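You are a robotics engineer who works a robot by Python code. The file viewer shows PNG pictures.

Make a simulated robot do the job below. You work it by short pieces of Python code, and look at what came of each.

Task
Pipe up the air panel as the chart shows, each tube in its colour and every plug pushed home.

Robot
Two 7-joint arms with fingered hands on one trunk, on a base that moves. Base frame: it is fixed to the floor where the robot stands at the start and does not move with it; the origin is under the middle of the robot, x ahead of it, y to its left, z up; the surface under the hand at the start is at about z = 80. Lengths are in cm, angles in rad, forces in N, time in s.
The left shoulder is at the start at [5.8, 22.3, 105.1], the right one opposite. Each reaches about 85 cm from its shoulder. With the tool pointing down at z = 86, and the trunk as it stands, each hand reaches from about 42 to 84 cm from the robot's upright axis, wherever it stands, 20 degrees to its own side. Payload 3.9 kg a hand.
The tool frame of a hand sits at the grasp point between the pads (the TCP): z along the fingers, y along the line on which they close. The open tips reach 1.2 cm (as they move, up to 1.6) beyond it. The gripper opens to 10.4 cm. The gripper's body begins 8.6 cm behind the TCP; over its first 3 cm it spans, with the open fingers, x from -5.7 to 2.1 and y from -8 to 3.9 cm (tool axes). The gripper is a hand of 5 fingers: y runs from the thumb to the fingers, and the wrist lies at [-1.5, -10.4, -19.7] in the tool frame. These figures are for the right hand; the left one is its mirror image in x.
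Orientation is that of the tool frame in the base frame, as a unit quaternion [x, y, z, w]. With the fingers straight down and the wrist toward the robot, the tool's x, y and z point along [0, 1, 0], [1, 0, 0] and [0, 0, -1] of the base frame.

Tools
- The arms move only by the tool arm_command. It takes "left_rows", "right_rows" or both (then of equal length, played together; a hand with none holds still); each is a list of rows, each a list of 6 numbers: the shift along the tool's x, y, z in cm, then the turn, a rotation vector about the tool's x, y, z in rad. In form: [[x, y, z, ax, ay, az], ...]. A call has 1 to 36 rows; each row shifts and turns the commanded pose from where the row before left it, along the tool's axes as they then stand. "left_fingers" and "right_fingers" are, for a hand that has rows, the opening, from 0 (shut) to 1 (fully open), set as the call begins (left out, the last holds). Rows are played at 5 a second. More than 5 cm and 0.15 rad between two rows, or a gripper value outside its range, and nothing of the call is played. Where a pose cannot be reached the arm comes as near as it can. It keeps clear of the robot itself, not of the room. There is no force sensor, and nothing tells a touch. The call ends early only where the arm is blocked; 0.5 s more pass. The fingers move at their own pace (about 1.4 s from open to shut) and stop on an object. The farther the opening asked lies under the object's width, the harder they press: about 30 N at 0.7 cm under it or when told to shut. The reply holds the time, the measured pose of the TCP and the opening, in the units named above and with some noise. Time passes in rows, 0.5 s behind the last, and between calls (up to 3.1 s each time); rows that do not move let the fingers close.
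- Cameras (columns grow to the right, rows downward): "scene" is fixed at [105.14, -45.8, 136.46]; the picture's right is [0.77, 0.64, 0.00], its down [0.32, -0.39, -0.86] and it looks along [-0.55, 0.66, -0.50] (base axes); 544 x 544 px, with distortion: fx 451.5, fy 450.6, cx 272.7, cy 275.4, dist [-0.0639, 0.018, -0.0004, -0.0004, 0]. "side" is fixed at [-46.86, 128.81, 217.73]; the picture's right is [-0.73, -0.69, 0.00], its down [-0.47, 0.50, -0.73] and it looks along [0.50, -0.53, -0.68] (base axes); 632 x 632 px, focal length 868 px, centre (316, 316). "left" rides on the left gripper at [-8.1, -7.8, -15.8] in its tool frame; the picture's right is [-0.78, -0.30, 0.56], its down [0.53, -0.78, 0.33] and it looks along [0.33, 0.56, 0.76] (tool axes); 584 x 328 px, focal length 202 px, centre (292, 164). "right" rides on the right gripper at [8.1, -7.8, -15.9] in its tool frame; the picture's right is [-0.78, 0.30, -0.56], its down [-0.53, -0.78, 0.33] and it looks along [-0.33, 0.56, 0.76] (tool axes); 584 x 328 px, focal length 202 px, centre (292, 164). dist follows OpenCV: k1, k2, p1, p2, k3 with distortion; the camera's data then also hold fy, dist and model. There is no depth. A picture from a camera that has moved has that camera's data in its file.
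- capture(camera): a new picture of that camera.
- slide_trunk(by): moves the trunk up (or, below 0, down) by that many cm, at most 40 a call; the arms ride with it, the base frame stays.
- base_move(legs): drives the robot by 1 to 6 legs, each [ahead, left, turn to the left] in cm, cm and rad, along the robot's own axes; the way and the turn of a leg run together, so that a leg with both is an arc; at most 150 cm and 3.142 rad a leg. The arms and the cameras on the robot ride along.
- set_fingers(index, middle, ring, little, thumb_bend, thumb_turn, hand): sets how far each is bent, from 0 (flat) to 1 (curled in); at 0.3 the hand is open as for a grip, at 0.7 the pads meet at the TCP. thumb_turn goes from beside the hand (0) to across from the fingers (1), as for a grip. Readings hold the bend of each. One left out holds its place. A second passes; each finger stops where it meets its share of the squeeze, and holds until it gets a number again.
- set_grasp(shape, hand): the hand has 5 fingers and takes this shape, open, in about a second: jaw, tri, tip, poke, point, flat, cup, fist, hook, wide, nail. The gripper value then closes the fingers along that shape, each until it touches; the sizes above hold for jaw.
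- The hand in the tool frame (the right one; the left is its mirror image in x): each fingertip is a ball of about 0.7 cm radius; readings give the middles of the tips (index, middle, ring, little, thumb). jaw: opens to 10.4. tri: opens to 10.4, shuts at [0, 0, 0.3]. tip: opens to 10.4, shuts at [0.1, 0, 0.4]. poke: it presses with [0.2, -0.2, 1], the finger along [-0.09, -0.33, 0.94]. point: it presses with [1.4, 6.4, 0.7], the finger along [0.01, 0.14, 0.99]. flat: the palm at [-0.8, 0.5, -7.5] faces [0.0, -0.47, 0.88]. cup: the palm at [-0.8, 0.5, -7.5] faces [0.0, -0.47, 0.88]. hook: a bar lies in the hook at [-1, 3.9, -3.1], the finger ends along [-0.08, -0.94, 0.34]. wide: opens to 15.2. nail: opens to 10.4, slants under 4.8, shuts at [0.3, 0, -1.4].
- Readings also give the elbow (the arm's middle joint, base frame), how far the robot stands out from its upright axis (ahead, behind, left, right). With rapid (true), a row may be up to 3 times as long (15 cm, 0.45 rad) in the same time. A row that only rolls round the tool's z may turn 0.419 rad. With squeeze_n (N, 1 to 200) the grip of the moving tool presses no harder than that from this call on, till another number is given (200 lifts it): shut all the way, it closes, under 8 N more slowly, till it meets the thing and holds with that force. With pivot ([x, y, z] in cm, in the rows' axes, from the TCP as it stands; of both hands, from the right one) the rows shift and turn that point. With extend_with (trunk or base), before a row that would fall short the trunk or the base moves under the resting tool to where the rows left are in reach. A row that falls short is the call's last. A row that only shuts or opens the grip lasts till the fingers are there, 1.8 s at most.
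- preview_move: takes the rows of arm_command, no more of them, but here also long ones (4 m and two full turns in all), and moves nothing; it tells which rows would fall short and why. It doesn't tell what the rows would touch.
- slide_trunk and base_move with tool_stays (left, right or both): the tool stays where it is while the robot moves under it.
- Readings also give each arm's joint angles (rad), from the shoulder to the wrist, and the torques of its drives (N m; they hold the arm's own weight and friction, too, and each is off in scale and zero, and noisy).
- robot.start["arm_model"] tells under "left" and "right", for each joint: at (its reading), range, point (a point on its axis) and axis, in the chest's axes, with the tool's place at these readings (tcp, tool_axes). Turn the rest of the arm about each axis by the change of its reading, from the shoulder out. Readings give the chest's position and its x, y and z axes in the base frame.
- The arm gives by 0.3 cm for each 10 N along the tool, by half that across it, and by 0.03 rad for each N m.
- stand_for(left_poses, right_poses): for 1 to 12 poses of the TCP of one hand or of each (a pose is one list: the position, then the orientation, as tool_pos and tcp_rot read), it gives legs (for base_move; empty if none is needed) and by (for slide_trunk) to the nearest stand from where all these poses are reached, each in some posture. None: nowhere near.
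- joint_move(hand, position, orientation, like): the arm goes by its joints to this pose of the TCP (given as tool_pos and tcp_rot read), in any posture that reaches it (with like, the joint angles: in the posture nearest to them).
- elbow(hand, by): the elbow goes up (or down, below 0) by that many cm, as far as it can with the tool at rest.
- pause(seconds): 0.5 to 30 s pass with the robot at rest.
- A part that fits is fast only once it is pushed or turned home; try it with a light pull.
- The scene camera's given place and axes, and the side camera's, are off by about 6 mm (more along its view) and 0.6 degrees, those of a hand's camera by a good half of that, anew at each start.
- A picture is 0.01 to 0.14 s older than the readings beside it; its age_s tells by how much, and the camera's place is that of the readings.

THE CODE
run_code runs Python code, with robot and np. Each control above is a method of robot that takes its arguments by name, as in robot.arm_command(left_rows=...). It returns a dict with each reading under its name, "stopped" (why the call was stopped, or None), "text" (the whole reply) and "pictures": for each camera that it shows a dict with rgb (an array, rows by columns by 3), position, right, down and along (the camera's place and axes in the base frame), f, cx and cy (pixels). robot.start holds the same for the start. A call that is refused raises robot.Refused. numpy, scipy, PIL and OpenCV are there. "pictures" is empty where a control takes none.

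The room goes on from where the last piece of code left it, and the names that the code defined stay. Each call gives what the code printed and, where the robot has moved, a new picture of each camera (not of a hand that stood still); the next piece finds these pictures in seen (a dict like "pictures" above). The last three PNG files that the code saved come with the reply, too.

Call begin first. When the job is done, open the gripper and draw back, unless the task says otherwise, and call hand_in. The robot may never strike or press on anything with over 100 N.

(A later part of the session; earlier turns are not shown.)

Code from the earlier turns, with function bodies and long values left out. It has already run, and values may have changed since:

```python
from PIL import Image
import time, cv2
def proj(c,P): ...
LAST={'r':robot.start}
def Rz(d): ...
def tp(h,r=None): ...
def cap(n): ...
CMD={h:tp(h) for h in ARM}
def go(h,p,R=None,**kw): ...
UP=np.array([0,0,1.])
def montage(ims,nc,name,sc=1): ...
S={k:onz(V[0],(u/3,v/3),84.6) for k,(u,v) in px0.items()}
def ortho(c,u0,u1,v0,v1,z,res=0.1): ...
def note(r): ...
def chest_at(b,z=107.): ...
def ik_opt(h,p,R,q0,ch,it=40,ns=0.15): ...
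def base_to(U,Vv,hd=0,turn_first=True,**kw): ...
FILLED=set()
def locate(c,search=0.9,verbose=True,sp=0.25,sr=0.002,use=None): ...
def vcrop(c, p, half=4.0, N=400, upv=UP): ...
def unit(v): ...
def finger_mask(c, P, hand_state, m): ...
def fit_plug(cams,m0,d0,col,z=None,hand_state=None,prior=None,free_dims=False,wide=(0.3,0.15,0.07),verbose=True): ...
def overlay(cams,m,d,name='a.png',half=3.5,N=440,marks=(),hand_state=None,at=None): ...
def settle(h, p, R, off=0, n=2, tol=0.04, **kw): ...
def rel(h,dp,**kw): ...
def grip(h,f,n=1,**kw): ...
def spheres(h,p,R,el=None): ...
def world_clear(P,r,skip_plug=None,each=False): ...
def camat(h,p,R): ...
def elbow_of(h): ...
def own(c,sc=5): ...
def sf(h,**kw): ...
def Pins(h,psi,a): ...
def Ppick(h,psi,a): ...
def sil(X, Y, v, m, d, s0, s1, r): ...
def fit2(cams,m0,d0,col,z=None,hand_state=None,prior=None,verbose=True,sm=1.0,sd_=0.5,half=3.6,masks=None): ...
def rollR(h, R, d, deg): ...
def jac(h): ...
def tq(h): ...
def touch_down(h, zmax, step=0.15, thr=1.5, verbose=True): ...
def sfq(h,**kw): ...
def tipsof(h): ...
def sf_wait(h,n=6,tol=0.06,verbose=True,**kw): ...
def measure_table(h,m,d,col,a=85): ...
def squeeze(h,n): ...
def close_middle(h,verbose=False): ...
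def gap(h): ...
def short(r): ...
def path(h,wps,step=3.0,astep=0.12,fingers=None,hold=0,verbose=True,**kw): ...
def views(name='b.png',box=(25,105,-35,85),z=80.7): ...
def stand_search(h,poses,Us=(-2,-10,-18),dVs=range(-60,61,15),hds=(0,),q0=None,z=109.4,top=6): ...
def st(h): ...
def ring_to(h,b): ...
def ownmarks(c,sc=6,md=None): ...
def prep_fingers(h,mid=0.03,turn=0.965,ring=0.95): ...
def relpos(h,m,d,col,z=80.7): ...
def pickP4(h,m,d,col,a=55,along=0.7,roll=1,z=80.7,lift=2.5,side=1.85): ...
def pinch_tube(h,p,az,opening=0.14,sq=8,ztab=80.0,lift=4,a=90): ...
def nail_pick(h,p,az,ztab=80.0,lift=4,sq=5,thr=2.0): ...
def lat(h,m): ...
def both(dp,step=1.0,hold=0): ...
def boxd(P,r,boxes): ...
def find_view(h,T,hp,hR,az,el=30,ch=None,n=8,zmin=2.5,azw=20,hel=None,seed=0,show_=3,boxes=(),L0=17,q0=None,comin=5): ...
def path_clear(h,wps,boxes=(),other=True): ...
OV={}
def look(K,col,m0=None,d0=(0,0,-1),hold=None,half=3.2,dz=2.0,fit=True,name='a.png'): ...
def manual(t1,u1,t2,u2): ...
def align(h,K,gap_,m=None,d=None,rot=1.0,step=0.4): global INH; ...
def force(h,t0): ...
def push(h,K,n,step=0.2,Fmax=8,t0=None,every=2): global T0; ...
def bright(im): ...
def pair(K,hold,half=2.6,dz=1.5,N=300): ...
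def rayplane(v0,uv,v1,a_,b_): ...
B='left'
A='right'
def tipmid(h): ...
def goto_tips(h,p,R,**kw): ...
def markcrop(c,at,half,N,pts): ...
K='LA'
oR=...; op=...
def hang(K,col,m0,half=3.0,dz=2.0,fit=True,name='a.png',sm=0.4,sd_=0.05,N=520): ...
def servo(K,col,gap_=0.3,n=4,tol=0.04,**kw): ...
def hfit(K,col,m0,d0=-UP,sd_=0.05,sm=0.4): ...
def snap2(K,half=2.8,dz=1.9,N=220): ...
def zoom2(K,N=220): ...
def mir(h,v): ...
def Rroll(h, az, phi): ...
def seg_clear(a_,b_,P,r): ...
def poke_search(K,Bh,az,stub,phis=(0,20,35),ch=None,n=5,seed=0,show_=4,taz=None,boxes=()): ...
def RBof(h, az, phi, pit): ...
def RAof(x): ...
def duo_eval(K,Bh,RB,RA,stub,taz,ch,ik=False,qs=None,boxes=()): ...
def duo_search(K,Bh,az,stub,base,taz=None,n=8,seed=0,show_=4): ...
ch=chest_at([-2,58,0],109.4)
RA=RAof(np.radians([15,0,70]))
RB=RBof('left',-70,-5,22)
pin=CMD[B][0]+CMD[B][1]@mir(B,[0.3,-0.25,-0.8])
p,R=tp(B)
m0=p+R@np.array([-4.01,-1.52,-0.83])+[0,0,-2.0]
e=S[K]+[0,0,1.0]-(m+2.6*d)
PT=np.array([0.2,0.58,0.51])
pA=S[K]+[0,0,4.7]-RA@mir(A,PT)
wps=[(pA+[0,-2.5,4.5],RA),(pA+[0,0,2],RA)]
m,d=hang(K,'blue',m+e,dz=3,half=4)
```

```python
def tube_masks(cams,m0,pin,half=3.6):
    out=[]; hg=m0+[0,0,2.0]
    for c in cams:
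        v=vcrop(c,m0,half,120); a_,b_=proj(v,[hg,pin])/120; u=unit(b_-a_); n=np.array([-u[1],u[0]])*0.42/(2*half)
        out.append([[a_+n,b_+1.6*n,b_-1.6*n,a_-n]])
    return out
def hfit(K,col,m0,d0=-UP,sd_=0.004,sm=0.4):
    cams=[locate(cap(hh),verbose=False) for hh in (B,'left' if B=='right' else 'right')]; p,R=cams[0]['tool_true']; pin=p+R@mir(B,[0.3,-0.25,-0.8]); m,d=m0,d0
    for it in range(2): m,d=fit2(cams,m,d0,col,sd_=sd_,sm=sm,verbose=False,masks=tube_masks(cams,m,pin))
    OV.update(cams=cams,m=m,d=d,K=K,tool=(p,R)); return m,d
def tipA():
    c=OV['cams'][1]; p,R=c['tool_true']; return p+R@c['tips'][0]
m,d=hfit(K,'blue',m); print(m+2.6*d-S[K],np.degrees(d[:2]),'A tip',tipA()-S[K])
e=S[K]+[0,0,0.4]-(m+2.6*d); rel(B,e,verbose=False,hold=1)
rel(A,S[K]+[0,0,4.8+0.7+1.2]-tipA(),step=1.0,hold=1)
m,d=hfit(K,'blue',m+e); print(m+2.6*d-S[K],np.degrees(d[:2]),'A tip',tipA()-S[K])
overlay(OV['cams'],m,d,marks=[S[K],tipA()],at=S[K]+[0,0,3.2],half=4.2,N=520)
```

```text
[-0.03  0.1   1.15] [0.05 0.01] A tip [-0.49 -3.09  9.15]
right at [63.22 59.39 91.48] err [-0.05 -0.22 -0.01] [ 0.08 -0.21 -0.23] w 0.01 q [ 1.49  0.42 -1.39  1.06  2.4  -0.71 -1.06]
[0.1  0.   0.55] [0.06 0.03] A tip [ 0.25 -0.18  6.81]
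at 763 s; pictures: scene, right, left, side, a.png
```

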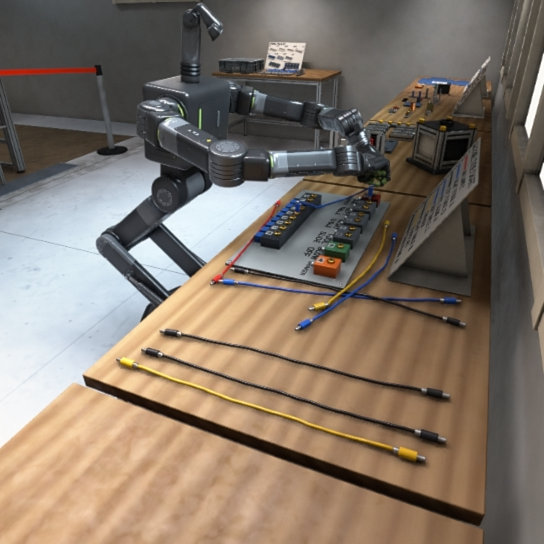

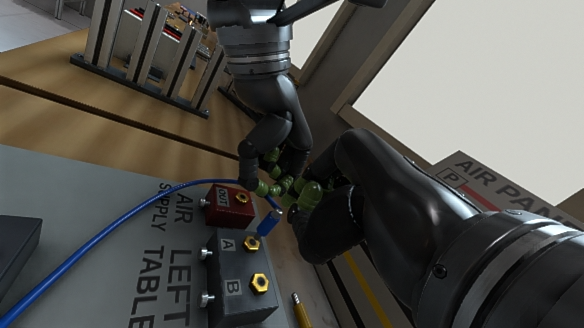

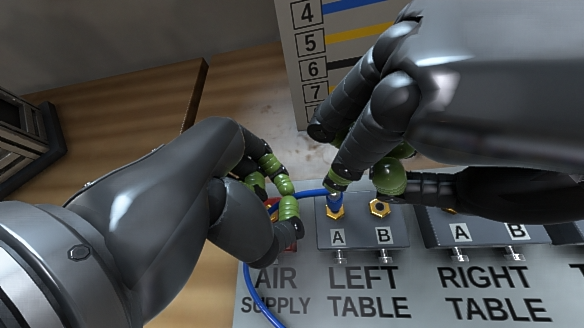

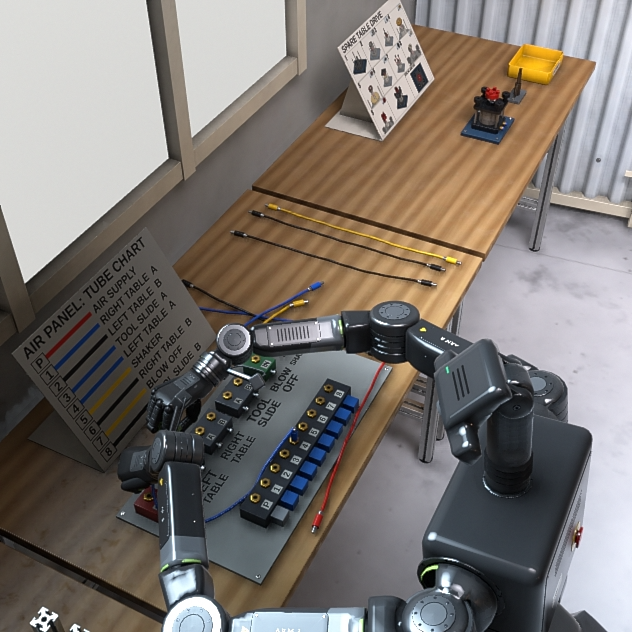

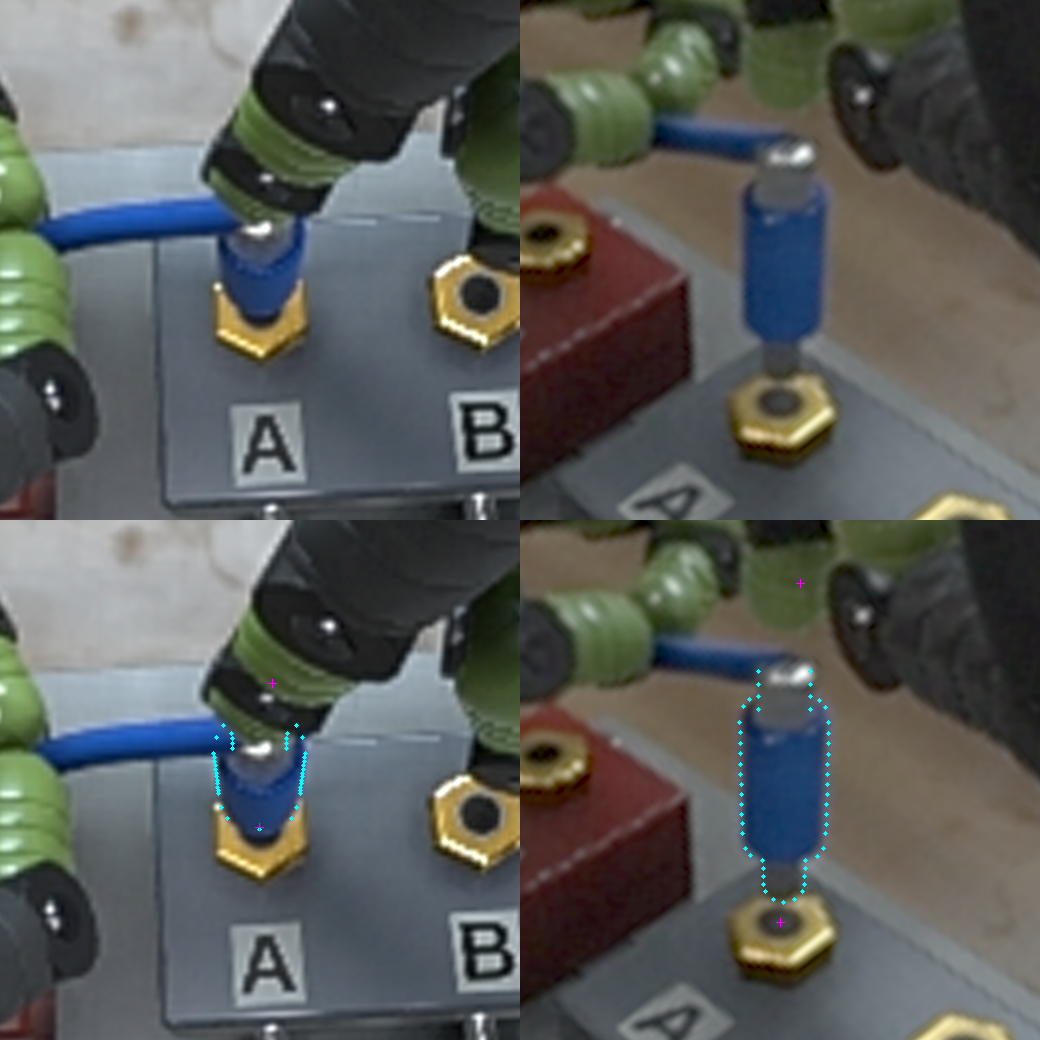

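```python
def snap3(K,N=220): return np.vstack([bright(vcrop(OV['cams'][0],S[K]+[0,0,3.0],2.4,N)['rgb']),cv2.resize(bright(vcrop(OV['cams'][1],S[K]+[0,0,3.0],3.8,2*N)['rgb'])[:,N//2:N//2+N],None,fx=1,fy=1)])
def centre(K,col,zt=0.0,n=8,tol=0.06):
    m,d=OV['m'],OV['d']
    for i in range(n):
        t=m+2.6*d-S[K]
        if np.hypot(*t[:2])<tol and abs(t[2]-zt)<0.1: return True
        e=np.r_[-0.55*t[:2],0.7*(zt-t[2])]; rel(B,e,verbose=False,hold=2); m,d=hfit(K,col,m+e); print(e,'->',m+2.6*d-S[K])
    return False
ok=centre(K,'blue'); ims=[snap3(K)]
rel(A,S[K]+[0.12,-0.15,5.75]-tipA(),verbose=False,hold=1); m,d=hfit(K,'blue',OV['m']); print('tip',m+2.6*d-S[K],'A',tipA()-S[K]); ims.append(snap3(K))
if ok:
    T0=tq(A)
    for i in range(4):
        rel(A,[0,0,-0.25],verbose=False); F=force(A,T0); m,d=hfit(K,'blue',m,sd_=0.05); print('F',round(F,1),'tip',m+2.6*d-S[K],'tilt',np.degrees(d[:2]),'A',tipA()-S[K],tipsof(A)[0]); ims.append(snap3(K))
        if F>5 or np.hypot(*(m+2.6*d-S[K])[:2])>0.3: break
montage(ims,6,'a.png')
```

```text
[-0.06 -0.   -0.38] -> [-0.05 -0.01  0.24]
[ 0.03  0.01 -0.17] -> [0.15 0.03 0.05]
[-0.08 -0.02 -0.03] -> [ 0.11  0.06 -0.13]
[-0.06 -0.03  0.09] -> [-0.04  0.03  0.04]
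tip [-0.05 -0.06 -0.01] A [ 0.02 -0.08  5.65]
F 0.3 tip [ 0.26  0.05 -0.23] tilt [4.35 1.97] A [-0.02  0.03  5.43] [0.2  0.   0.26]
F 1.3 tip [ 0.19  0.03 -0.32] tilt [3.64 2.52] A [ 0.14 -0.12  5.34] [0.16 0.11 0.32]
F 2.9 tip [ 0.18 -0.02 -0.39] tilt [3.96 1.84] A [ 0.02 -0.27  5.02] [ 0.26 -0.13  0.25]
F 4.1 tip [ 0.2   0.01 -0.5 ] tilt [3.84 2.2 ] A [-0.   -0.14  5.04] [ 0.16 -0.09  0.33]
at 772 s; pictures: scene, right, left, side, a.png
```

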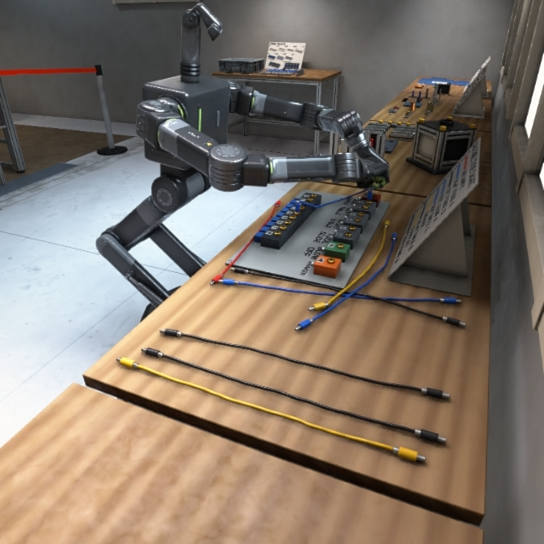

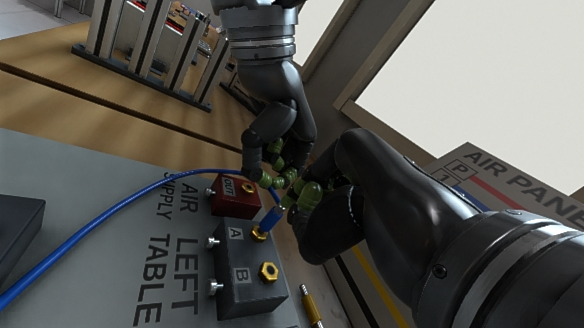

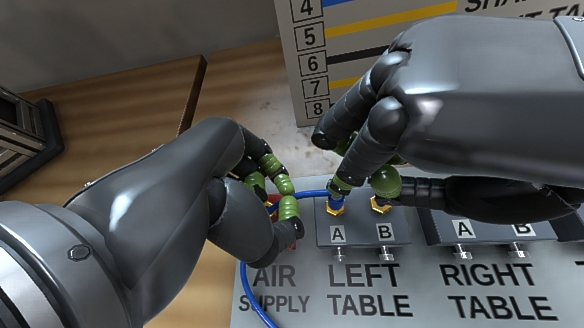

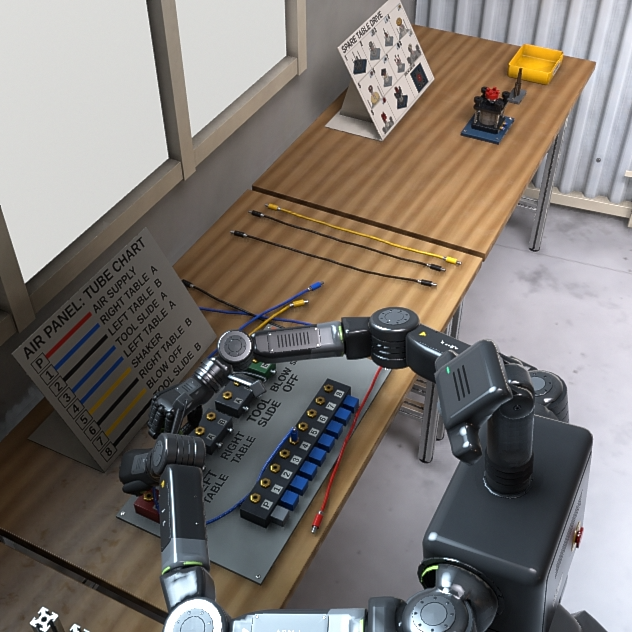

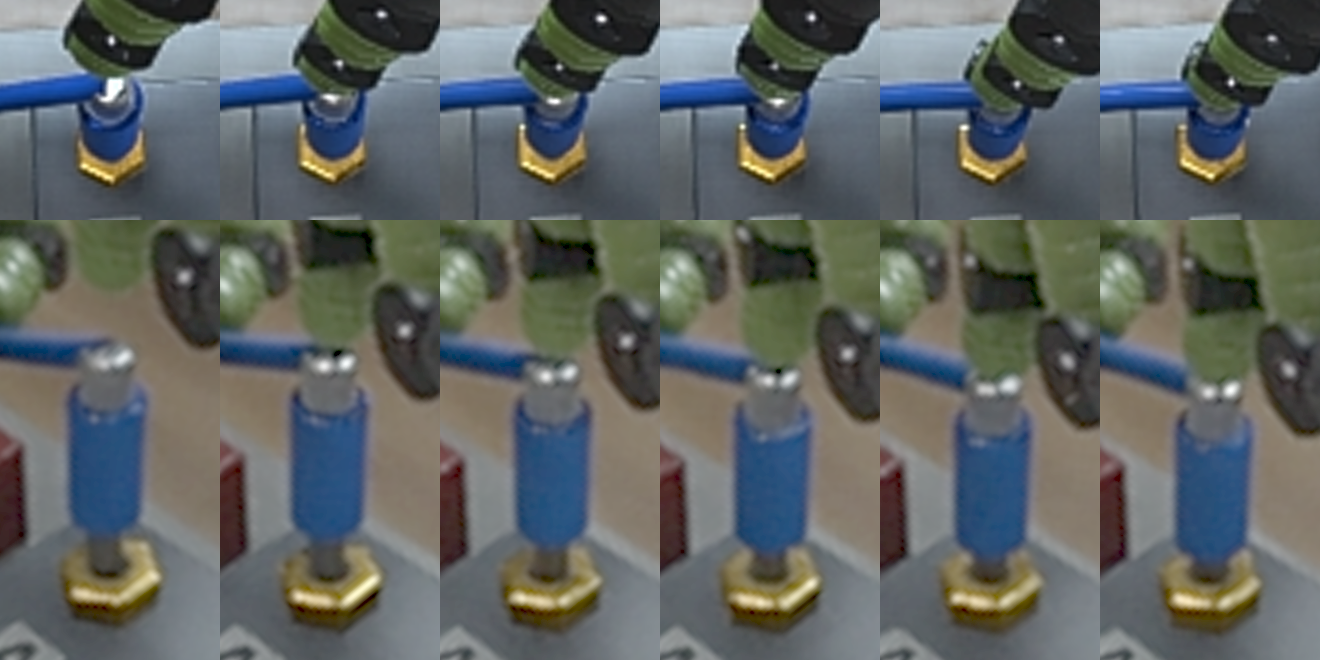

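```python
rel(B,[0,0,-0.6],verbose=False); ims=[]
for i in range(6):
    rel(A,[0,0,-0.25],verbose=False); F=force(A,T0); m,d=hfit(K,'blue',m+[0,0,-0.1]); t=m+2.6*d-S[K]; print('cmd',round(CMD[A][0][2]-S[K][2],2),'F',round(F,1),'tip',t,'A',tipA()-S[K],tipsof(A)[0]); ims.append(snap3(K))
    if F>22 or t[2]<-1.2 or np.hypot(*(tipA()-S[K])[:2])>0.55: break
montage(ims,6,'a.png')
```

```text
cmd 4.53 F 3.9 tip [ 0.07 -0.07 -0.75] A [ 0.28 -0.01  4.63] [0.2  0.25 0.4 ]
cmd 4.28 F 6.0 tip [ 0.12  0.01 -0.97] A [ 0.04 -0.04  4.33] [0.2  0.14 0.35]
cmd 4.03 F 11.3 tip [ 0.06  0.09 -1.06] A [-0.08 -0.28  4.39] [ 0.36 -0.16  0.16]
right at [63.05 59.56 89.21] err [-0.17  0.09  0.79] [ 0.53 -0.36 -0.25] w 0.01 q [ 1.44  0.4  -1.35  1.02  2.4  -0.72 -1.12]
cmd 3.78 F 14.4 tip [ 0.12  0.02 -1.07] A [-0.09 -0.18  4.34] [ 0.28 -0.27  0.19]
right at [63.24 59.49 89.2 ] err [0.01 0.02 1.03] [ 0.72 -0.46 -0.51] w 0.01 q [ 1.43  0.4  -1.35  1.01  2.4  -0.72 -1.13]
cmd 3.53 F 17.4 tip [ 0.19  0.13 -1.14] A [-0.47 -0.06  4.52] [ 0.66 -0.2   0.16]
right at [63.22 59.63 89.15] err [-0.01  0.16  1.23] [ 0.61 -0.46 -0.4 ] w 0.01 q [ 1.43  0.4  -1.35  1.    2.4  -0.72 -1.13]
cmd 3.28 F 19.3 tip [ 0.1  -0.02 -1.06] A [-0.13 -0.17  4.31] [ 0.26 -0.28  0.11]
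at 778 s; pictures: scene, right, left, side, a.png
```

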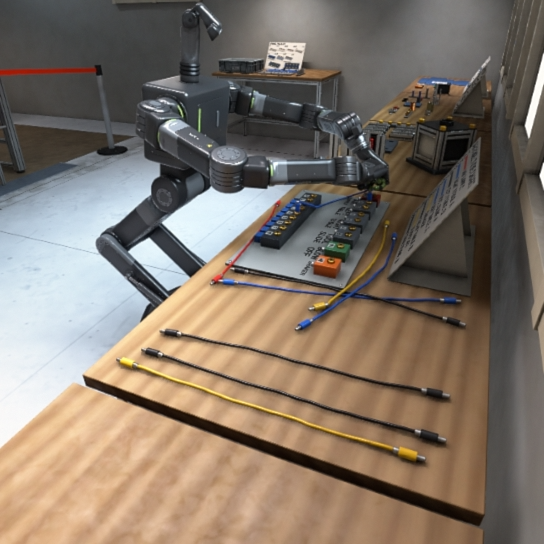

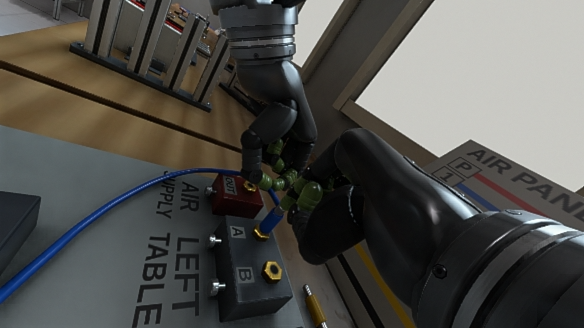

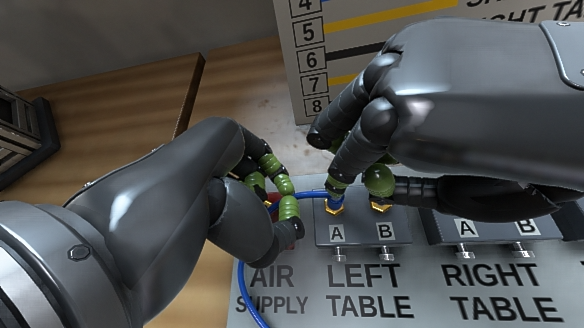

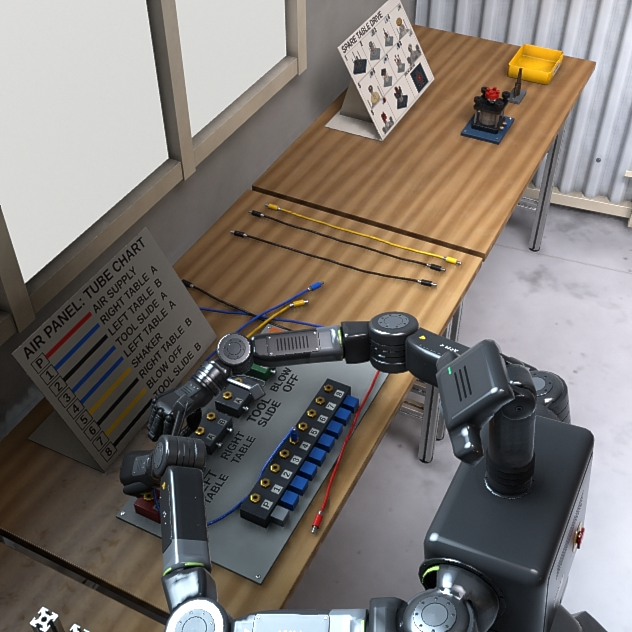

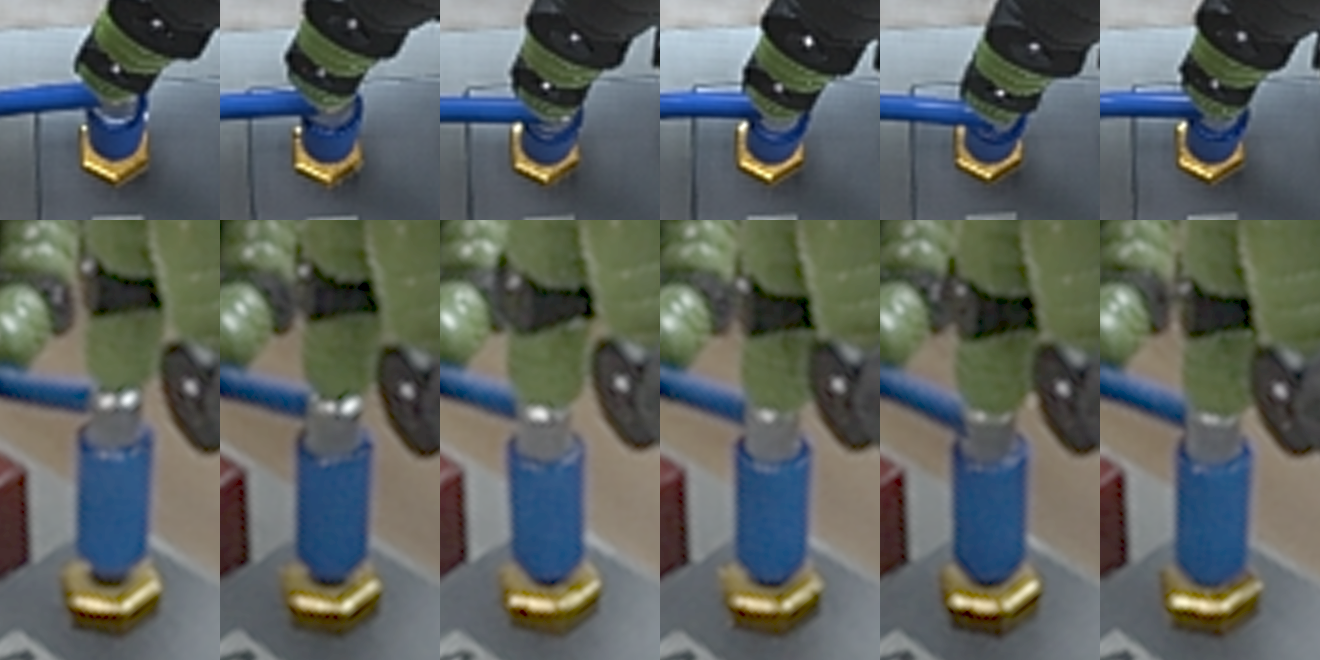

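```python
ims=[]
for i in range(6):
    rel(A,[0,0,-0.2],verbose=False); F=force(A,T0); m,d=hfit(K,'blue',m+[0,0,-0.05]); t=m+2.6*d-S[K]; print('cmd',round(CMD[A][0][2]-S[K][2],2),'F',round(F,1),'tip',t,'A',tipA()-S[K],tipsof(A)[0]); ims.append(snap3(K))
    if F>30 or t[2]<-1.24 or np.hypot(*(tipA()-S[K])[:2])>0.6: break
montage(ims,6,'a.png')
```

```text
right at [63.27 59.63 88.89] err [0.05 0.16 1.17] [ 0.5  -0.46 -0.29] w 0.01 q [ 1.42  0.4  -1.34  1.01  2.4  -0.72 -1.14]
cmd 3.08 F 17.5 tip [ 0.1  -0.02 -1.41] A [-0.09 -0.4   4.14] [ 0.3  -0.46  0.05]
at 778 s; pictures: scene, right, side, a.png
```

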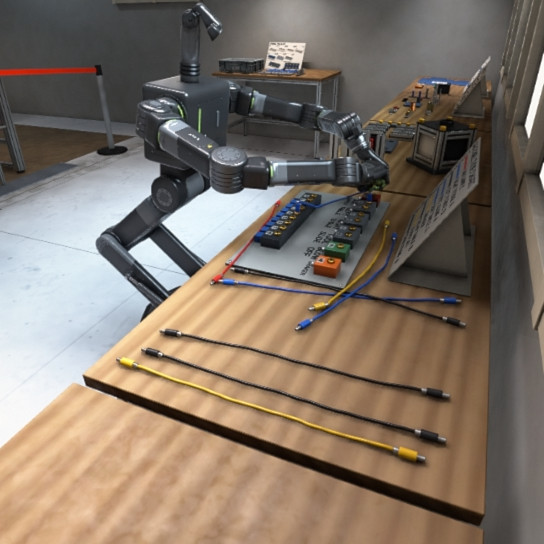

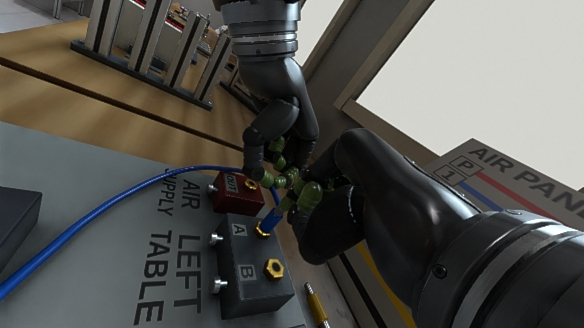

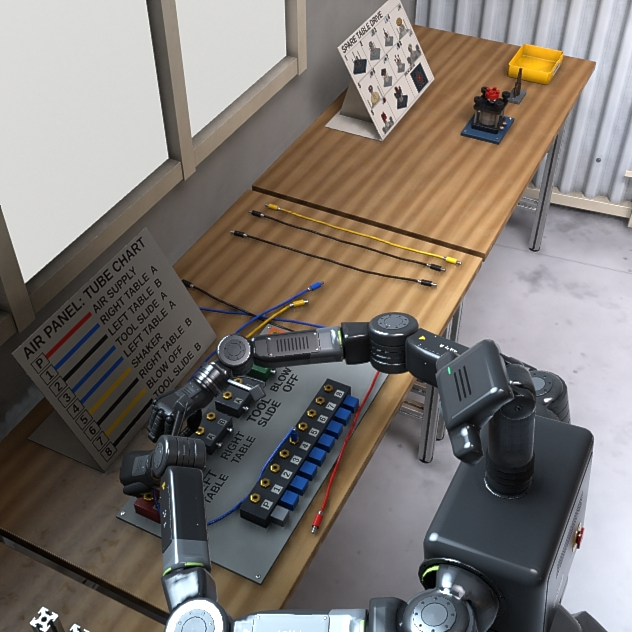

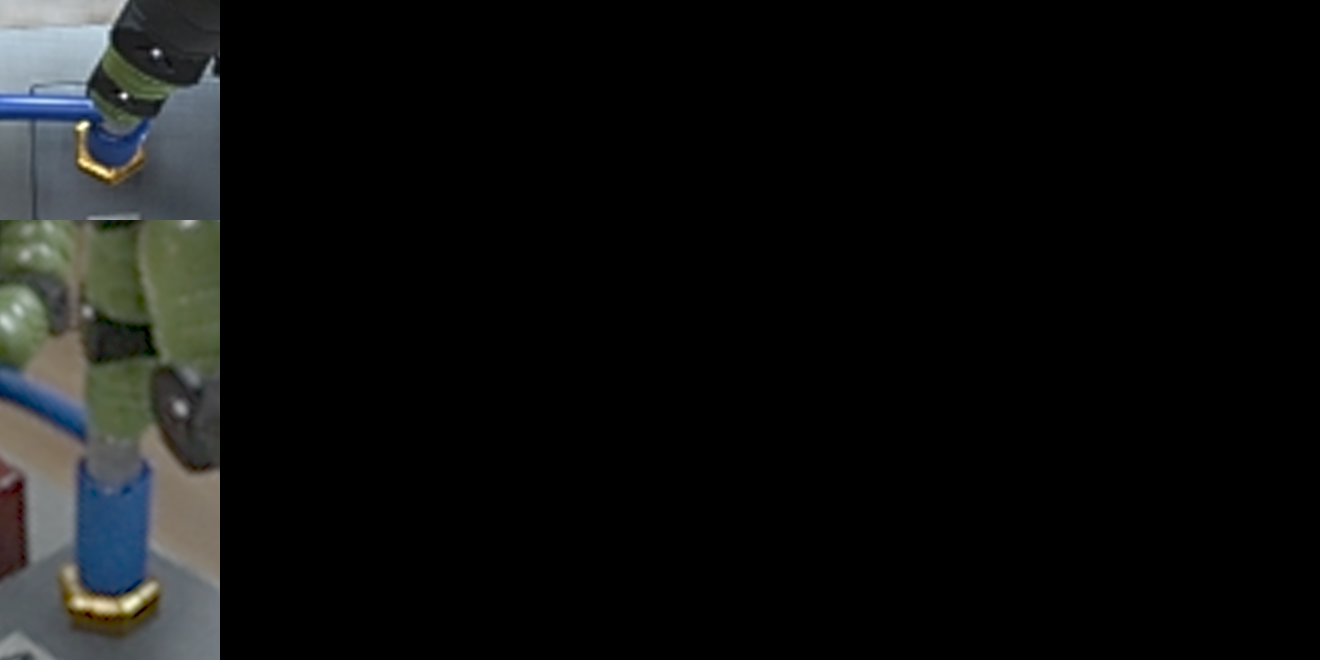

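```python
path(A,[(CMD[A][0]+[0,0,3],None),(CMD[A][0]+[0,-2.5,6],None)],step=0.8,verbose=False); FILLED.add(K)
m,d=hfit(K,'blue',m); print('free',m+2.6*d-S[K]); ims=[snap3(K)]
rel(B,[0,0,2.2],step=0.5,verbose=False); m,d=hfit(K,'blue',m); print('tug',m+2.6*d-S[K]); ims.append(snap3(K))
rel(B,[0,0,-2.6],step=0.6,verbose=False); grip(B,0.2,4)
rel(B,[0,0,8],step=1.0,verbose=False,hold=2); m,d=hfit(K,'blue',m); print('released',m+2.6*d-S[K]); ims.append(snap3(K))
montage(ims,3,'a.png')
```

```text
free [-0.02 -0.11 -1.18]
tug [ 0.02 -0.06 -1.2 ]
left width 2.04 tips [-0.35, 1.77, -1.29] [-0.24, -1.94, -1.52] err [ 0.1  -0.04  0.02]
released [ 0.03 -0.05 -1.24]
at 787 s; pictures: scene, right, left, side, a.png
```

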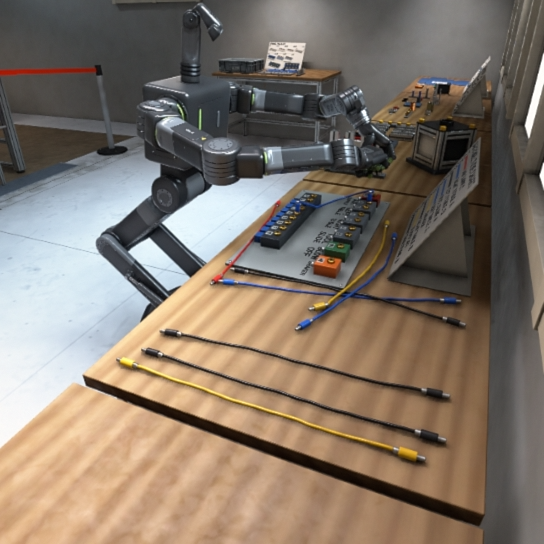

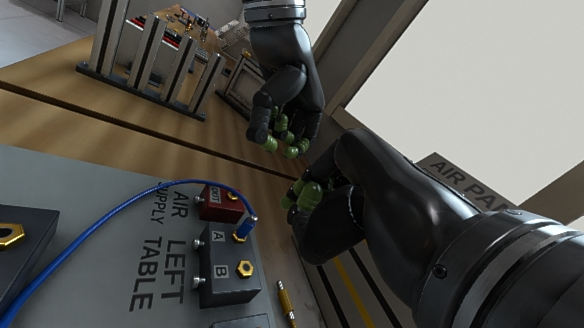

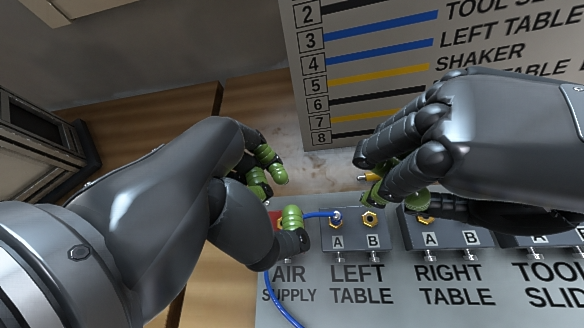

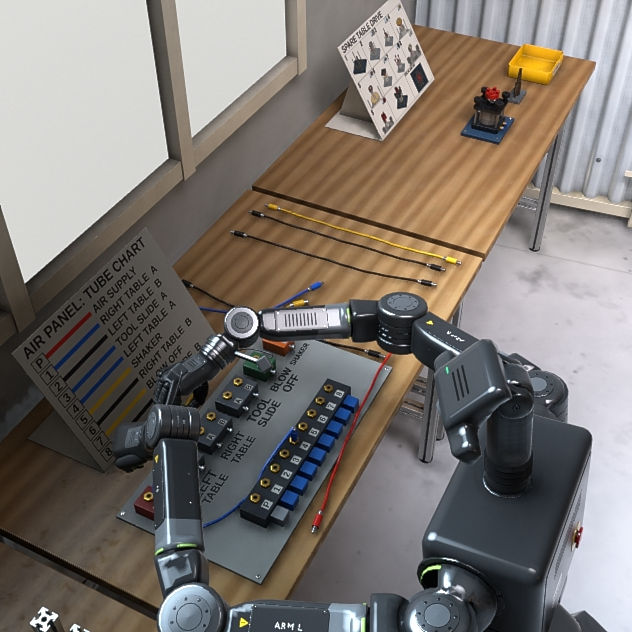

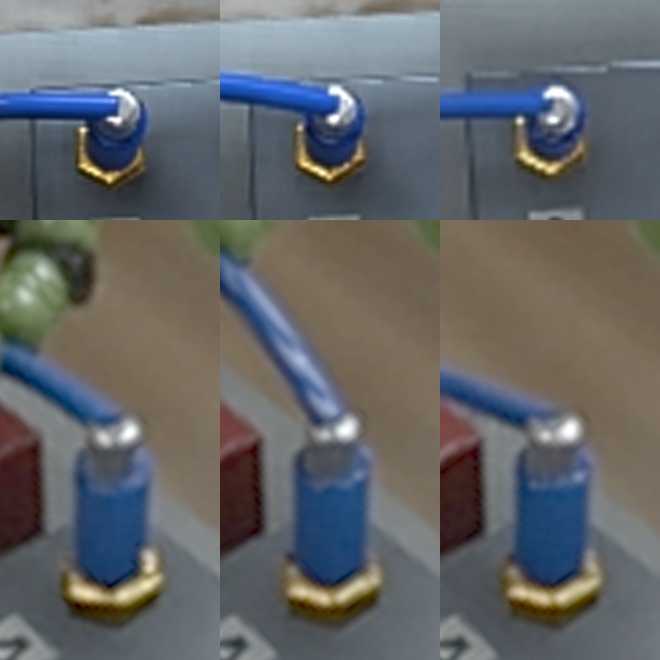

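```python
go('left',[55,78,108],Ppick('left',-90,90))
base_to(-8,44)
go('right',CMD['right'][0]+[0,0,6],None,verbose=False)
wps=[(op+[-3,-3,12],oR),(op+[0,2,2],oR)]
ims=[]
if path_clear('right',wps):
    path('right',wps,hold=1); c=locate(cap('right')); ims.append(bright(vcrop(c,S['LA']+[0,0,1.6],2.6,500)['rgb'])); print(c['position']-S['LA'])
    dp=S['4']-S['LA']; wps=[(op+[0,0,6],oR),(op+dp+[0,0,6],oR),(op+dp+[0,2,2],oR)]
    if path_clear('right',wps):
        path('right',wps,hold=1); c=locate(cap('right')); ims.append(bright(vcrop(c,S['4']+[0,0,1.6],2.6,500)['rgb'])); print(c['position']-S['4'])
montage(ims,2,'a.png')
```

```text
left at [ 55.02  78.03 107.94] err [ 0.02  0.03 -0.06] [-0.25 -0.05  0.03] w 2.04 q [ 1.85  0.72 -1.17  1.64  1.21 -1.65  0.84]
base [-8.29 44.33] 0.2
  to [ 66.09  41.73 102.74] joint margin/world/other/boxes [ 0.76 13.62 13.66  9.  ] q [ 1.65  0.36 -1.49  1.4   0.15 -0.85  1.06]
  to [69.09 46.73 92.74] joint margin/world/other/boxes [ 0.55  5.59 12.73  9.  ] q [ 1.56  0.14 -1.66  1.07 -0.07 -0.73  1.35]
right at [68.99 46.75 92.86] err [-0.1   0.01  0.12] [ 0.03 -0.05  0.1 ] w 0.01 q [ 1.35  0.14 -1.26  1.1  -0.17 -0.71  1.  ]
right locate n 2 rms 0.01 true-read at tcp [0.02 0.04 0.09] rot [-0.02 -0.01  0.02]
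[-12.99  -7.81  10.76]
  to [69.09 44.73 96.74] joint margin/world/other/boxes [ 0.59  7.63 12.86  9.  ] q [ 1.61  0.22 -1.61  1.16  0.02 -0.74  1.24]
  to [51.43 27.87 96.74] joint margin/world/other/boxes [ 0.39  8.38 15.28  9.  ] q [ 1.56  0.96 -1.6   2.12 -0.06 -0.96  1.26]
  to [51.43 29.87 92.74] joint margin/world/other/boxes [ 0.41  6.56 30.18  9.  ] q [ 1.52  0.88 -1.69  2.08 -0.19 -1.01  1.36]
right at [51.37 29.85 92.7 ] err [-0.06 -0.02 -0.04] [ 0.18 -0.04  0.17] w 0.01 q [ 1.12  0.86 -1.21  2.09 -0.16 -0.96  1.04]
right locate n 8 rms 0.07 true-read at tcp [-0.04 -0.07 -0.01] rot [-0.09 -0.04  0.03]
[-12.96  -7.93  10.55]
at 801 s; pictures: scene, right, left, side, a.png
```

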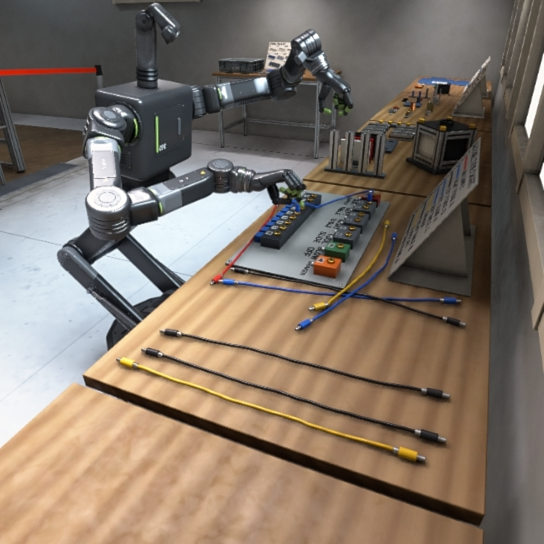

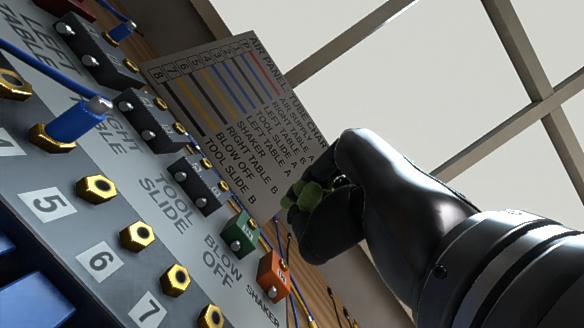

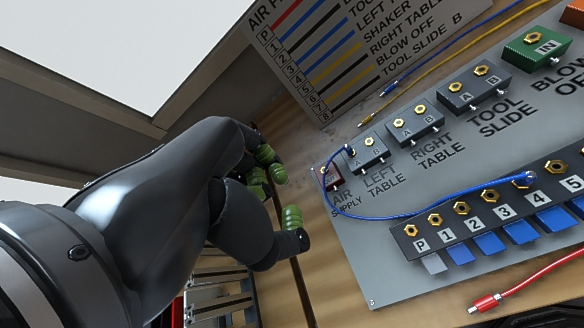

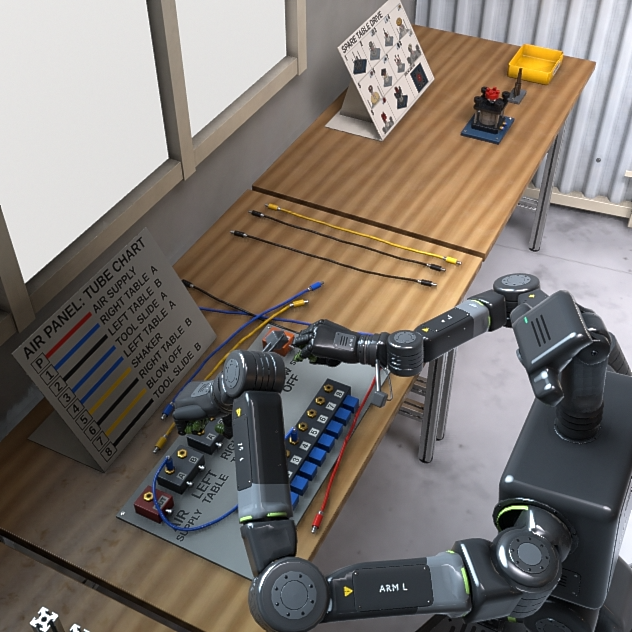

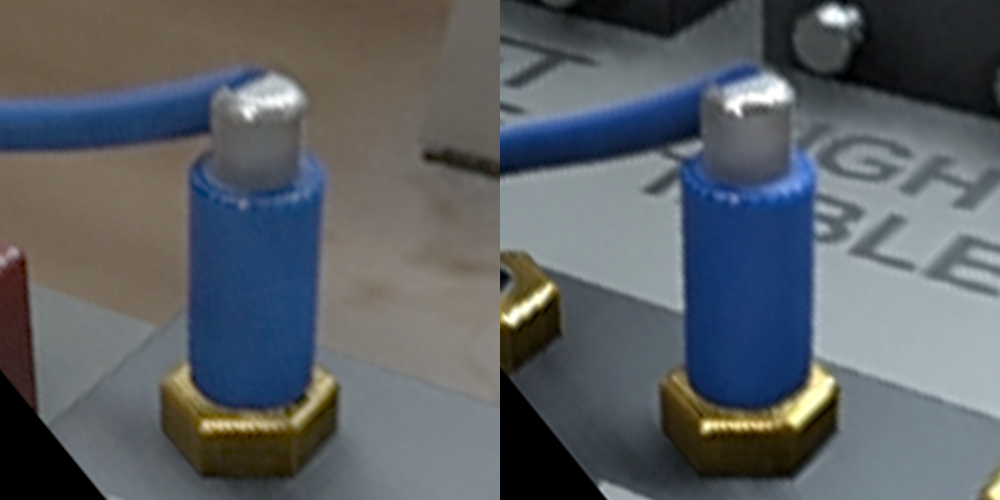

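```python
path('right',[(CMD['right'][0]+[0,0,10],None),([42,32,104],Ppick('right',90,90))])
note(robot.set_grasp(shape='nail',hand='right')); grip('right',0.16,8,squeeze_n=6)
cl=locate(cap('left')); cr=locate(cap('right'))
a=ortho(cl,28,72,20,78,85,res=0.06); b=ortho(cr,28,72,20,78,85,res=0.06)
Image.fromarray(np.vstack([bright(a),bright(b)])).save('a.png')
```

```text
right at [ 41.81  31.84 104.12] err [-0.19 -0.16  0.12] [-0.09 -0.07  0.03] w 0.01 q [ 1.71  0.62 -1.07  1.95  1.12 -1.83  1.14]
right width 1.75 tips [0.27, 1.57, -1.42] [0.16, -1.57, -1.51] err [-0.17 -0.18  0.12]
left locate n 11 rms 0.06 true-read at tcp [ 0.04  0.01 -0.01] rot [-0.02  0.01 -0.1 ]
right locate n 14 rms 0.06 true-read at tcp [ 0.06 -0.1   0.17] rot [-0.01 -0.03  0.04]
at 808 s; pictures: scene, right, side, a.png
```

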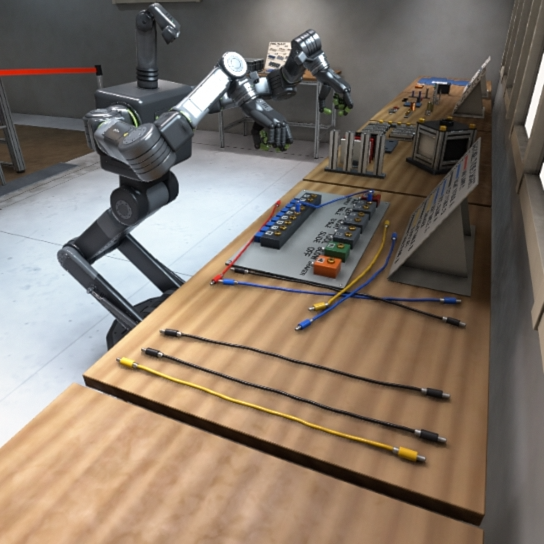

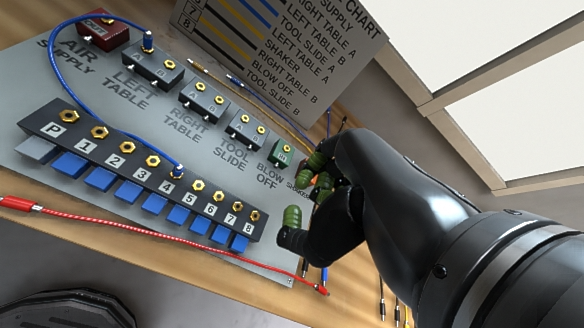

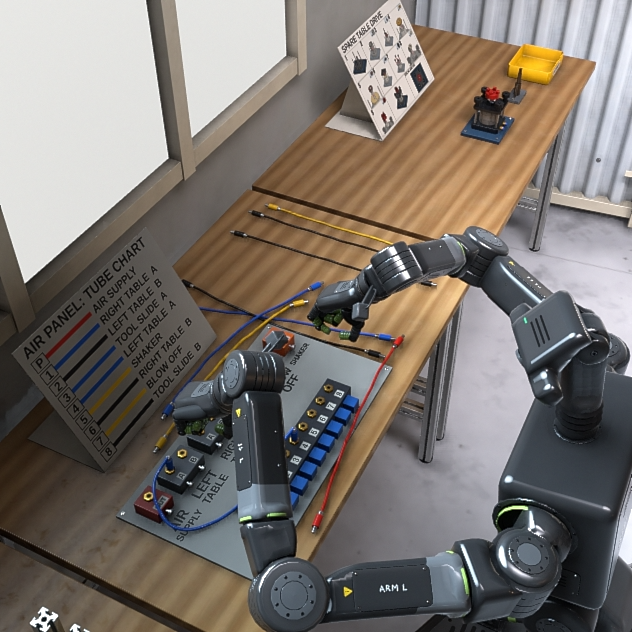

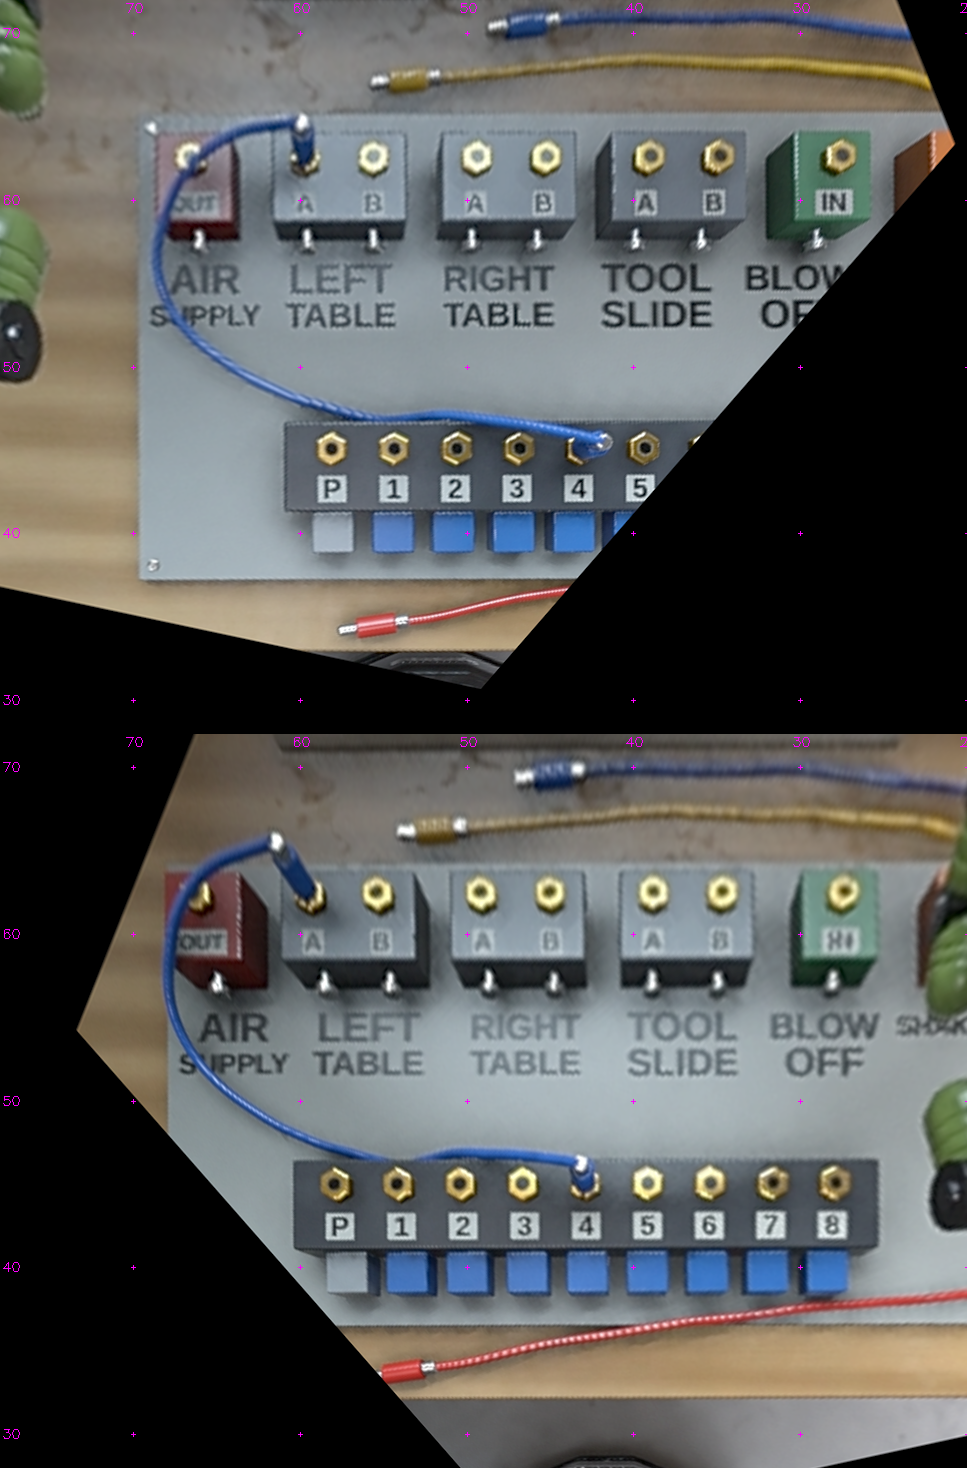

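```python
PT=np.array([0.2,0.15,0.35]); PIN=[0.3,-0.25,-0.8]
def duo(Bh,az,phi=-5,pit=22,dyaw=0):
    s=1 if Bh=='left' else -1
    return RBof(Bh,az,phi,pit), Rz(az+70*s+dyaw)@RAof(np.radians([15*s,0,70*s]))
def duo_show(K,Bh,az,base,taz=None,stub=4.2,**kw):
    RB,RA=duo(Bh,az,**kw); o=duo_eval(K,Bh,RB,RA,stub,az if taz is None else taz,chest_at(base,109.4),ik=True)
    print(K,az,base,{k_:round(float(v),1) for k_,v in o.items() if np.ndim(v)==0},o['qA'],o['qB'])
for az in (70,85):
    for base in ([-12,60,0],[-18,60,0],[-14,66,0]): duo_show('P','right',az,base)
print(ik_opt('right',[34,48,79.3],Ppick('right',100,90),LAST['r']['right_joint angles'],chest_at([-16,62,0],109.4)))
Image.fromarray(np.vstack([bright(ortho(c,30,40,40,62,80.4,res=0.03)) for c in (cl,cr)])).save('a.png')
```

```text
P 70 [-12, 60, 0] {'mA': 0.7, 'mB': 0.7, 'ez': 100.9, 'tilt': 13.7, 'co': 3.6, 'cw': 3.2, 'vb': 1.5, 'va': 4.8, 'daz': 48.6, 'elA': 37.2, 'elB': 71.3, 'J': 2.5} [ 1.38  0.59 -1.37  1.45  2.19 -0.54 -0.86] [ 1.69  0.59 -1.66  1.81  0.94 -1.18  1.83]
P 70 [-18, 60, 0] {'mA': 0.6, 'mB': 0.9, 'ez': 100.0, 'tilt': 13.7, 'co': 3.6, 'cw': 3.2, 'vb': 1.5, 'va': 4.8, 'daz': 48.6, 'elA': 37.2, 'elB': 71.3, 'J': 2.5} [ 1.37  0.43 -1.25  1.1   2.23 -0.73 -1.01] [ 1.67  0.5  -1.63  1.55  1.   -1.1   1.66]
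P 70 [-14, 66, 0] {'mA': 0.7, 'mB': 0.7, 'ez': 101.0, 'tilt': 13.7, 'co': 3.6, 'cw': 3.2, 'vb': 1.5, 'va': 4.8, 'daz': 48.6, 'elA': 37.2, 'elB': 71.3, 'J': 2.4} [ 1.41  0.41 -1.4   1.3   2.16 -0.52 -0.82] [ 1.66  0.72 -1.62  1.78  0.98 -1.11  1.67]
P 85 [-12, 60, 0] {'mA': 0.8, 'mB': 0.8, 'ez': 105.4, 'tilt': 13.7, 'co': 3.6, 'cw': 3.3, 'vb': 1.5, 'va': 4.8, 'daz': 48.6, 'elA': 37.2, 'elB': 71.3, 'J': 2.3} [ 1.56  0.66 -1.67  1.67  1.31 -0.18  0.24] [ 1.66  0.63 -1.61  1.72  1.08 -1.    1.44]
P 85 [-18, 60, 0] {'mA': 0.9, 'mB': 0.9, 'ez': 103.2, 'tilt': 13.7, 'co': 3.6, 'cw': 3.3, 'vb': 1.5, 'va': 4.8, 'daz': 48.6, 'elA': 37.2, 'elB': 71.3, 'J': 2.3} [ 1.48  0.54 -1.52  1.38  1.93 -0.3  -0.47] [ 1.65  0.52 -1.59  1.44  1.19 -0.94  1.24]
P 85 [-14, 66, 0] {'mA': 0.9, 'mB': 0.9, 'ez': 105.4, 'tilt': 13.7, 'co': 3.6, 'cw': 3.3, 'vb': 1.5, 'va': 4.8, 'daz': 48.6, 'elA': 37.2, 'elB': 71.3, 'J': 2.3} [ 1.57  0.47 -1.68  1.53  1.14 -0.19  0.44] [ 1.64  0.74 -1.58  1.66  1.18 -0.95  1.24]
(array([ 1.56,  0.79, -1.75,  2.  ,  0.75, -1.11,  1.27]), np.float64(0.5152711546786897), array([ 12.3 ,  17.5 , 105.43]))
at 808 s; pictures: a.png
```

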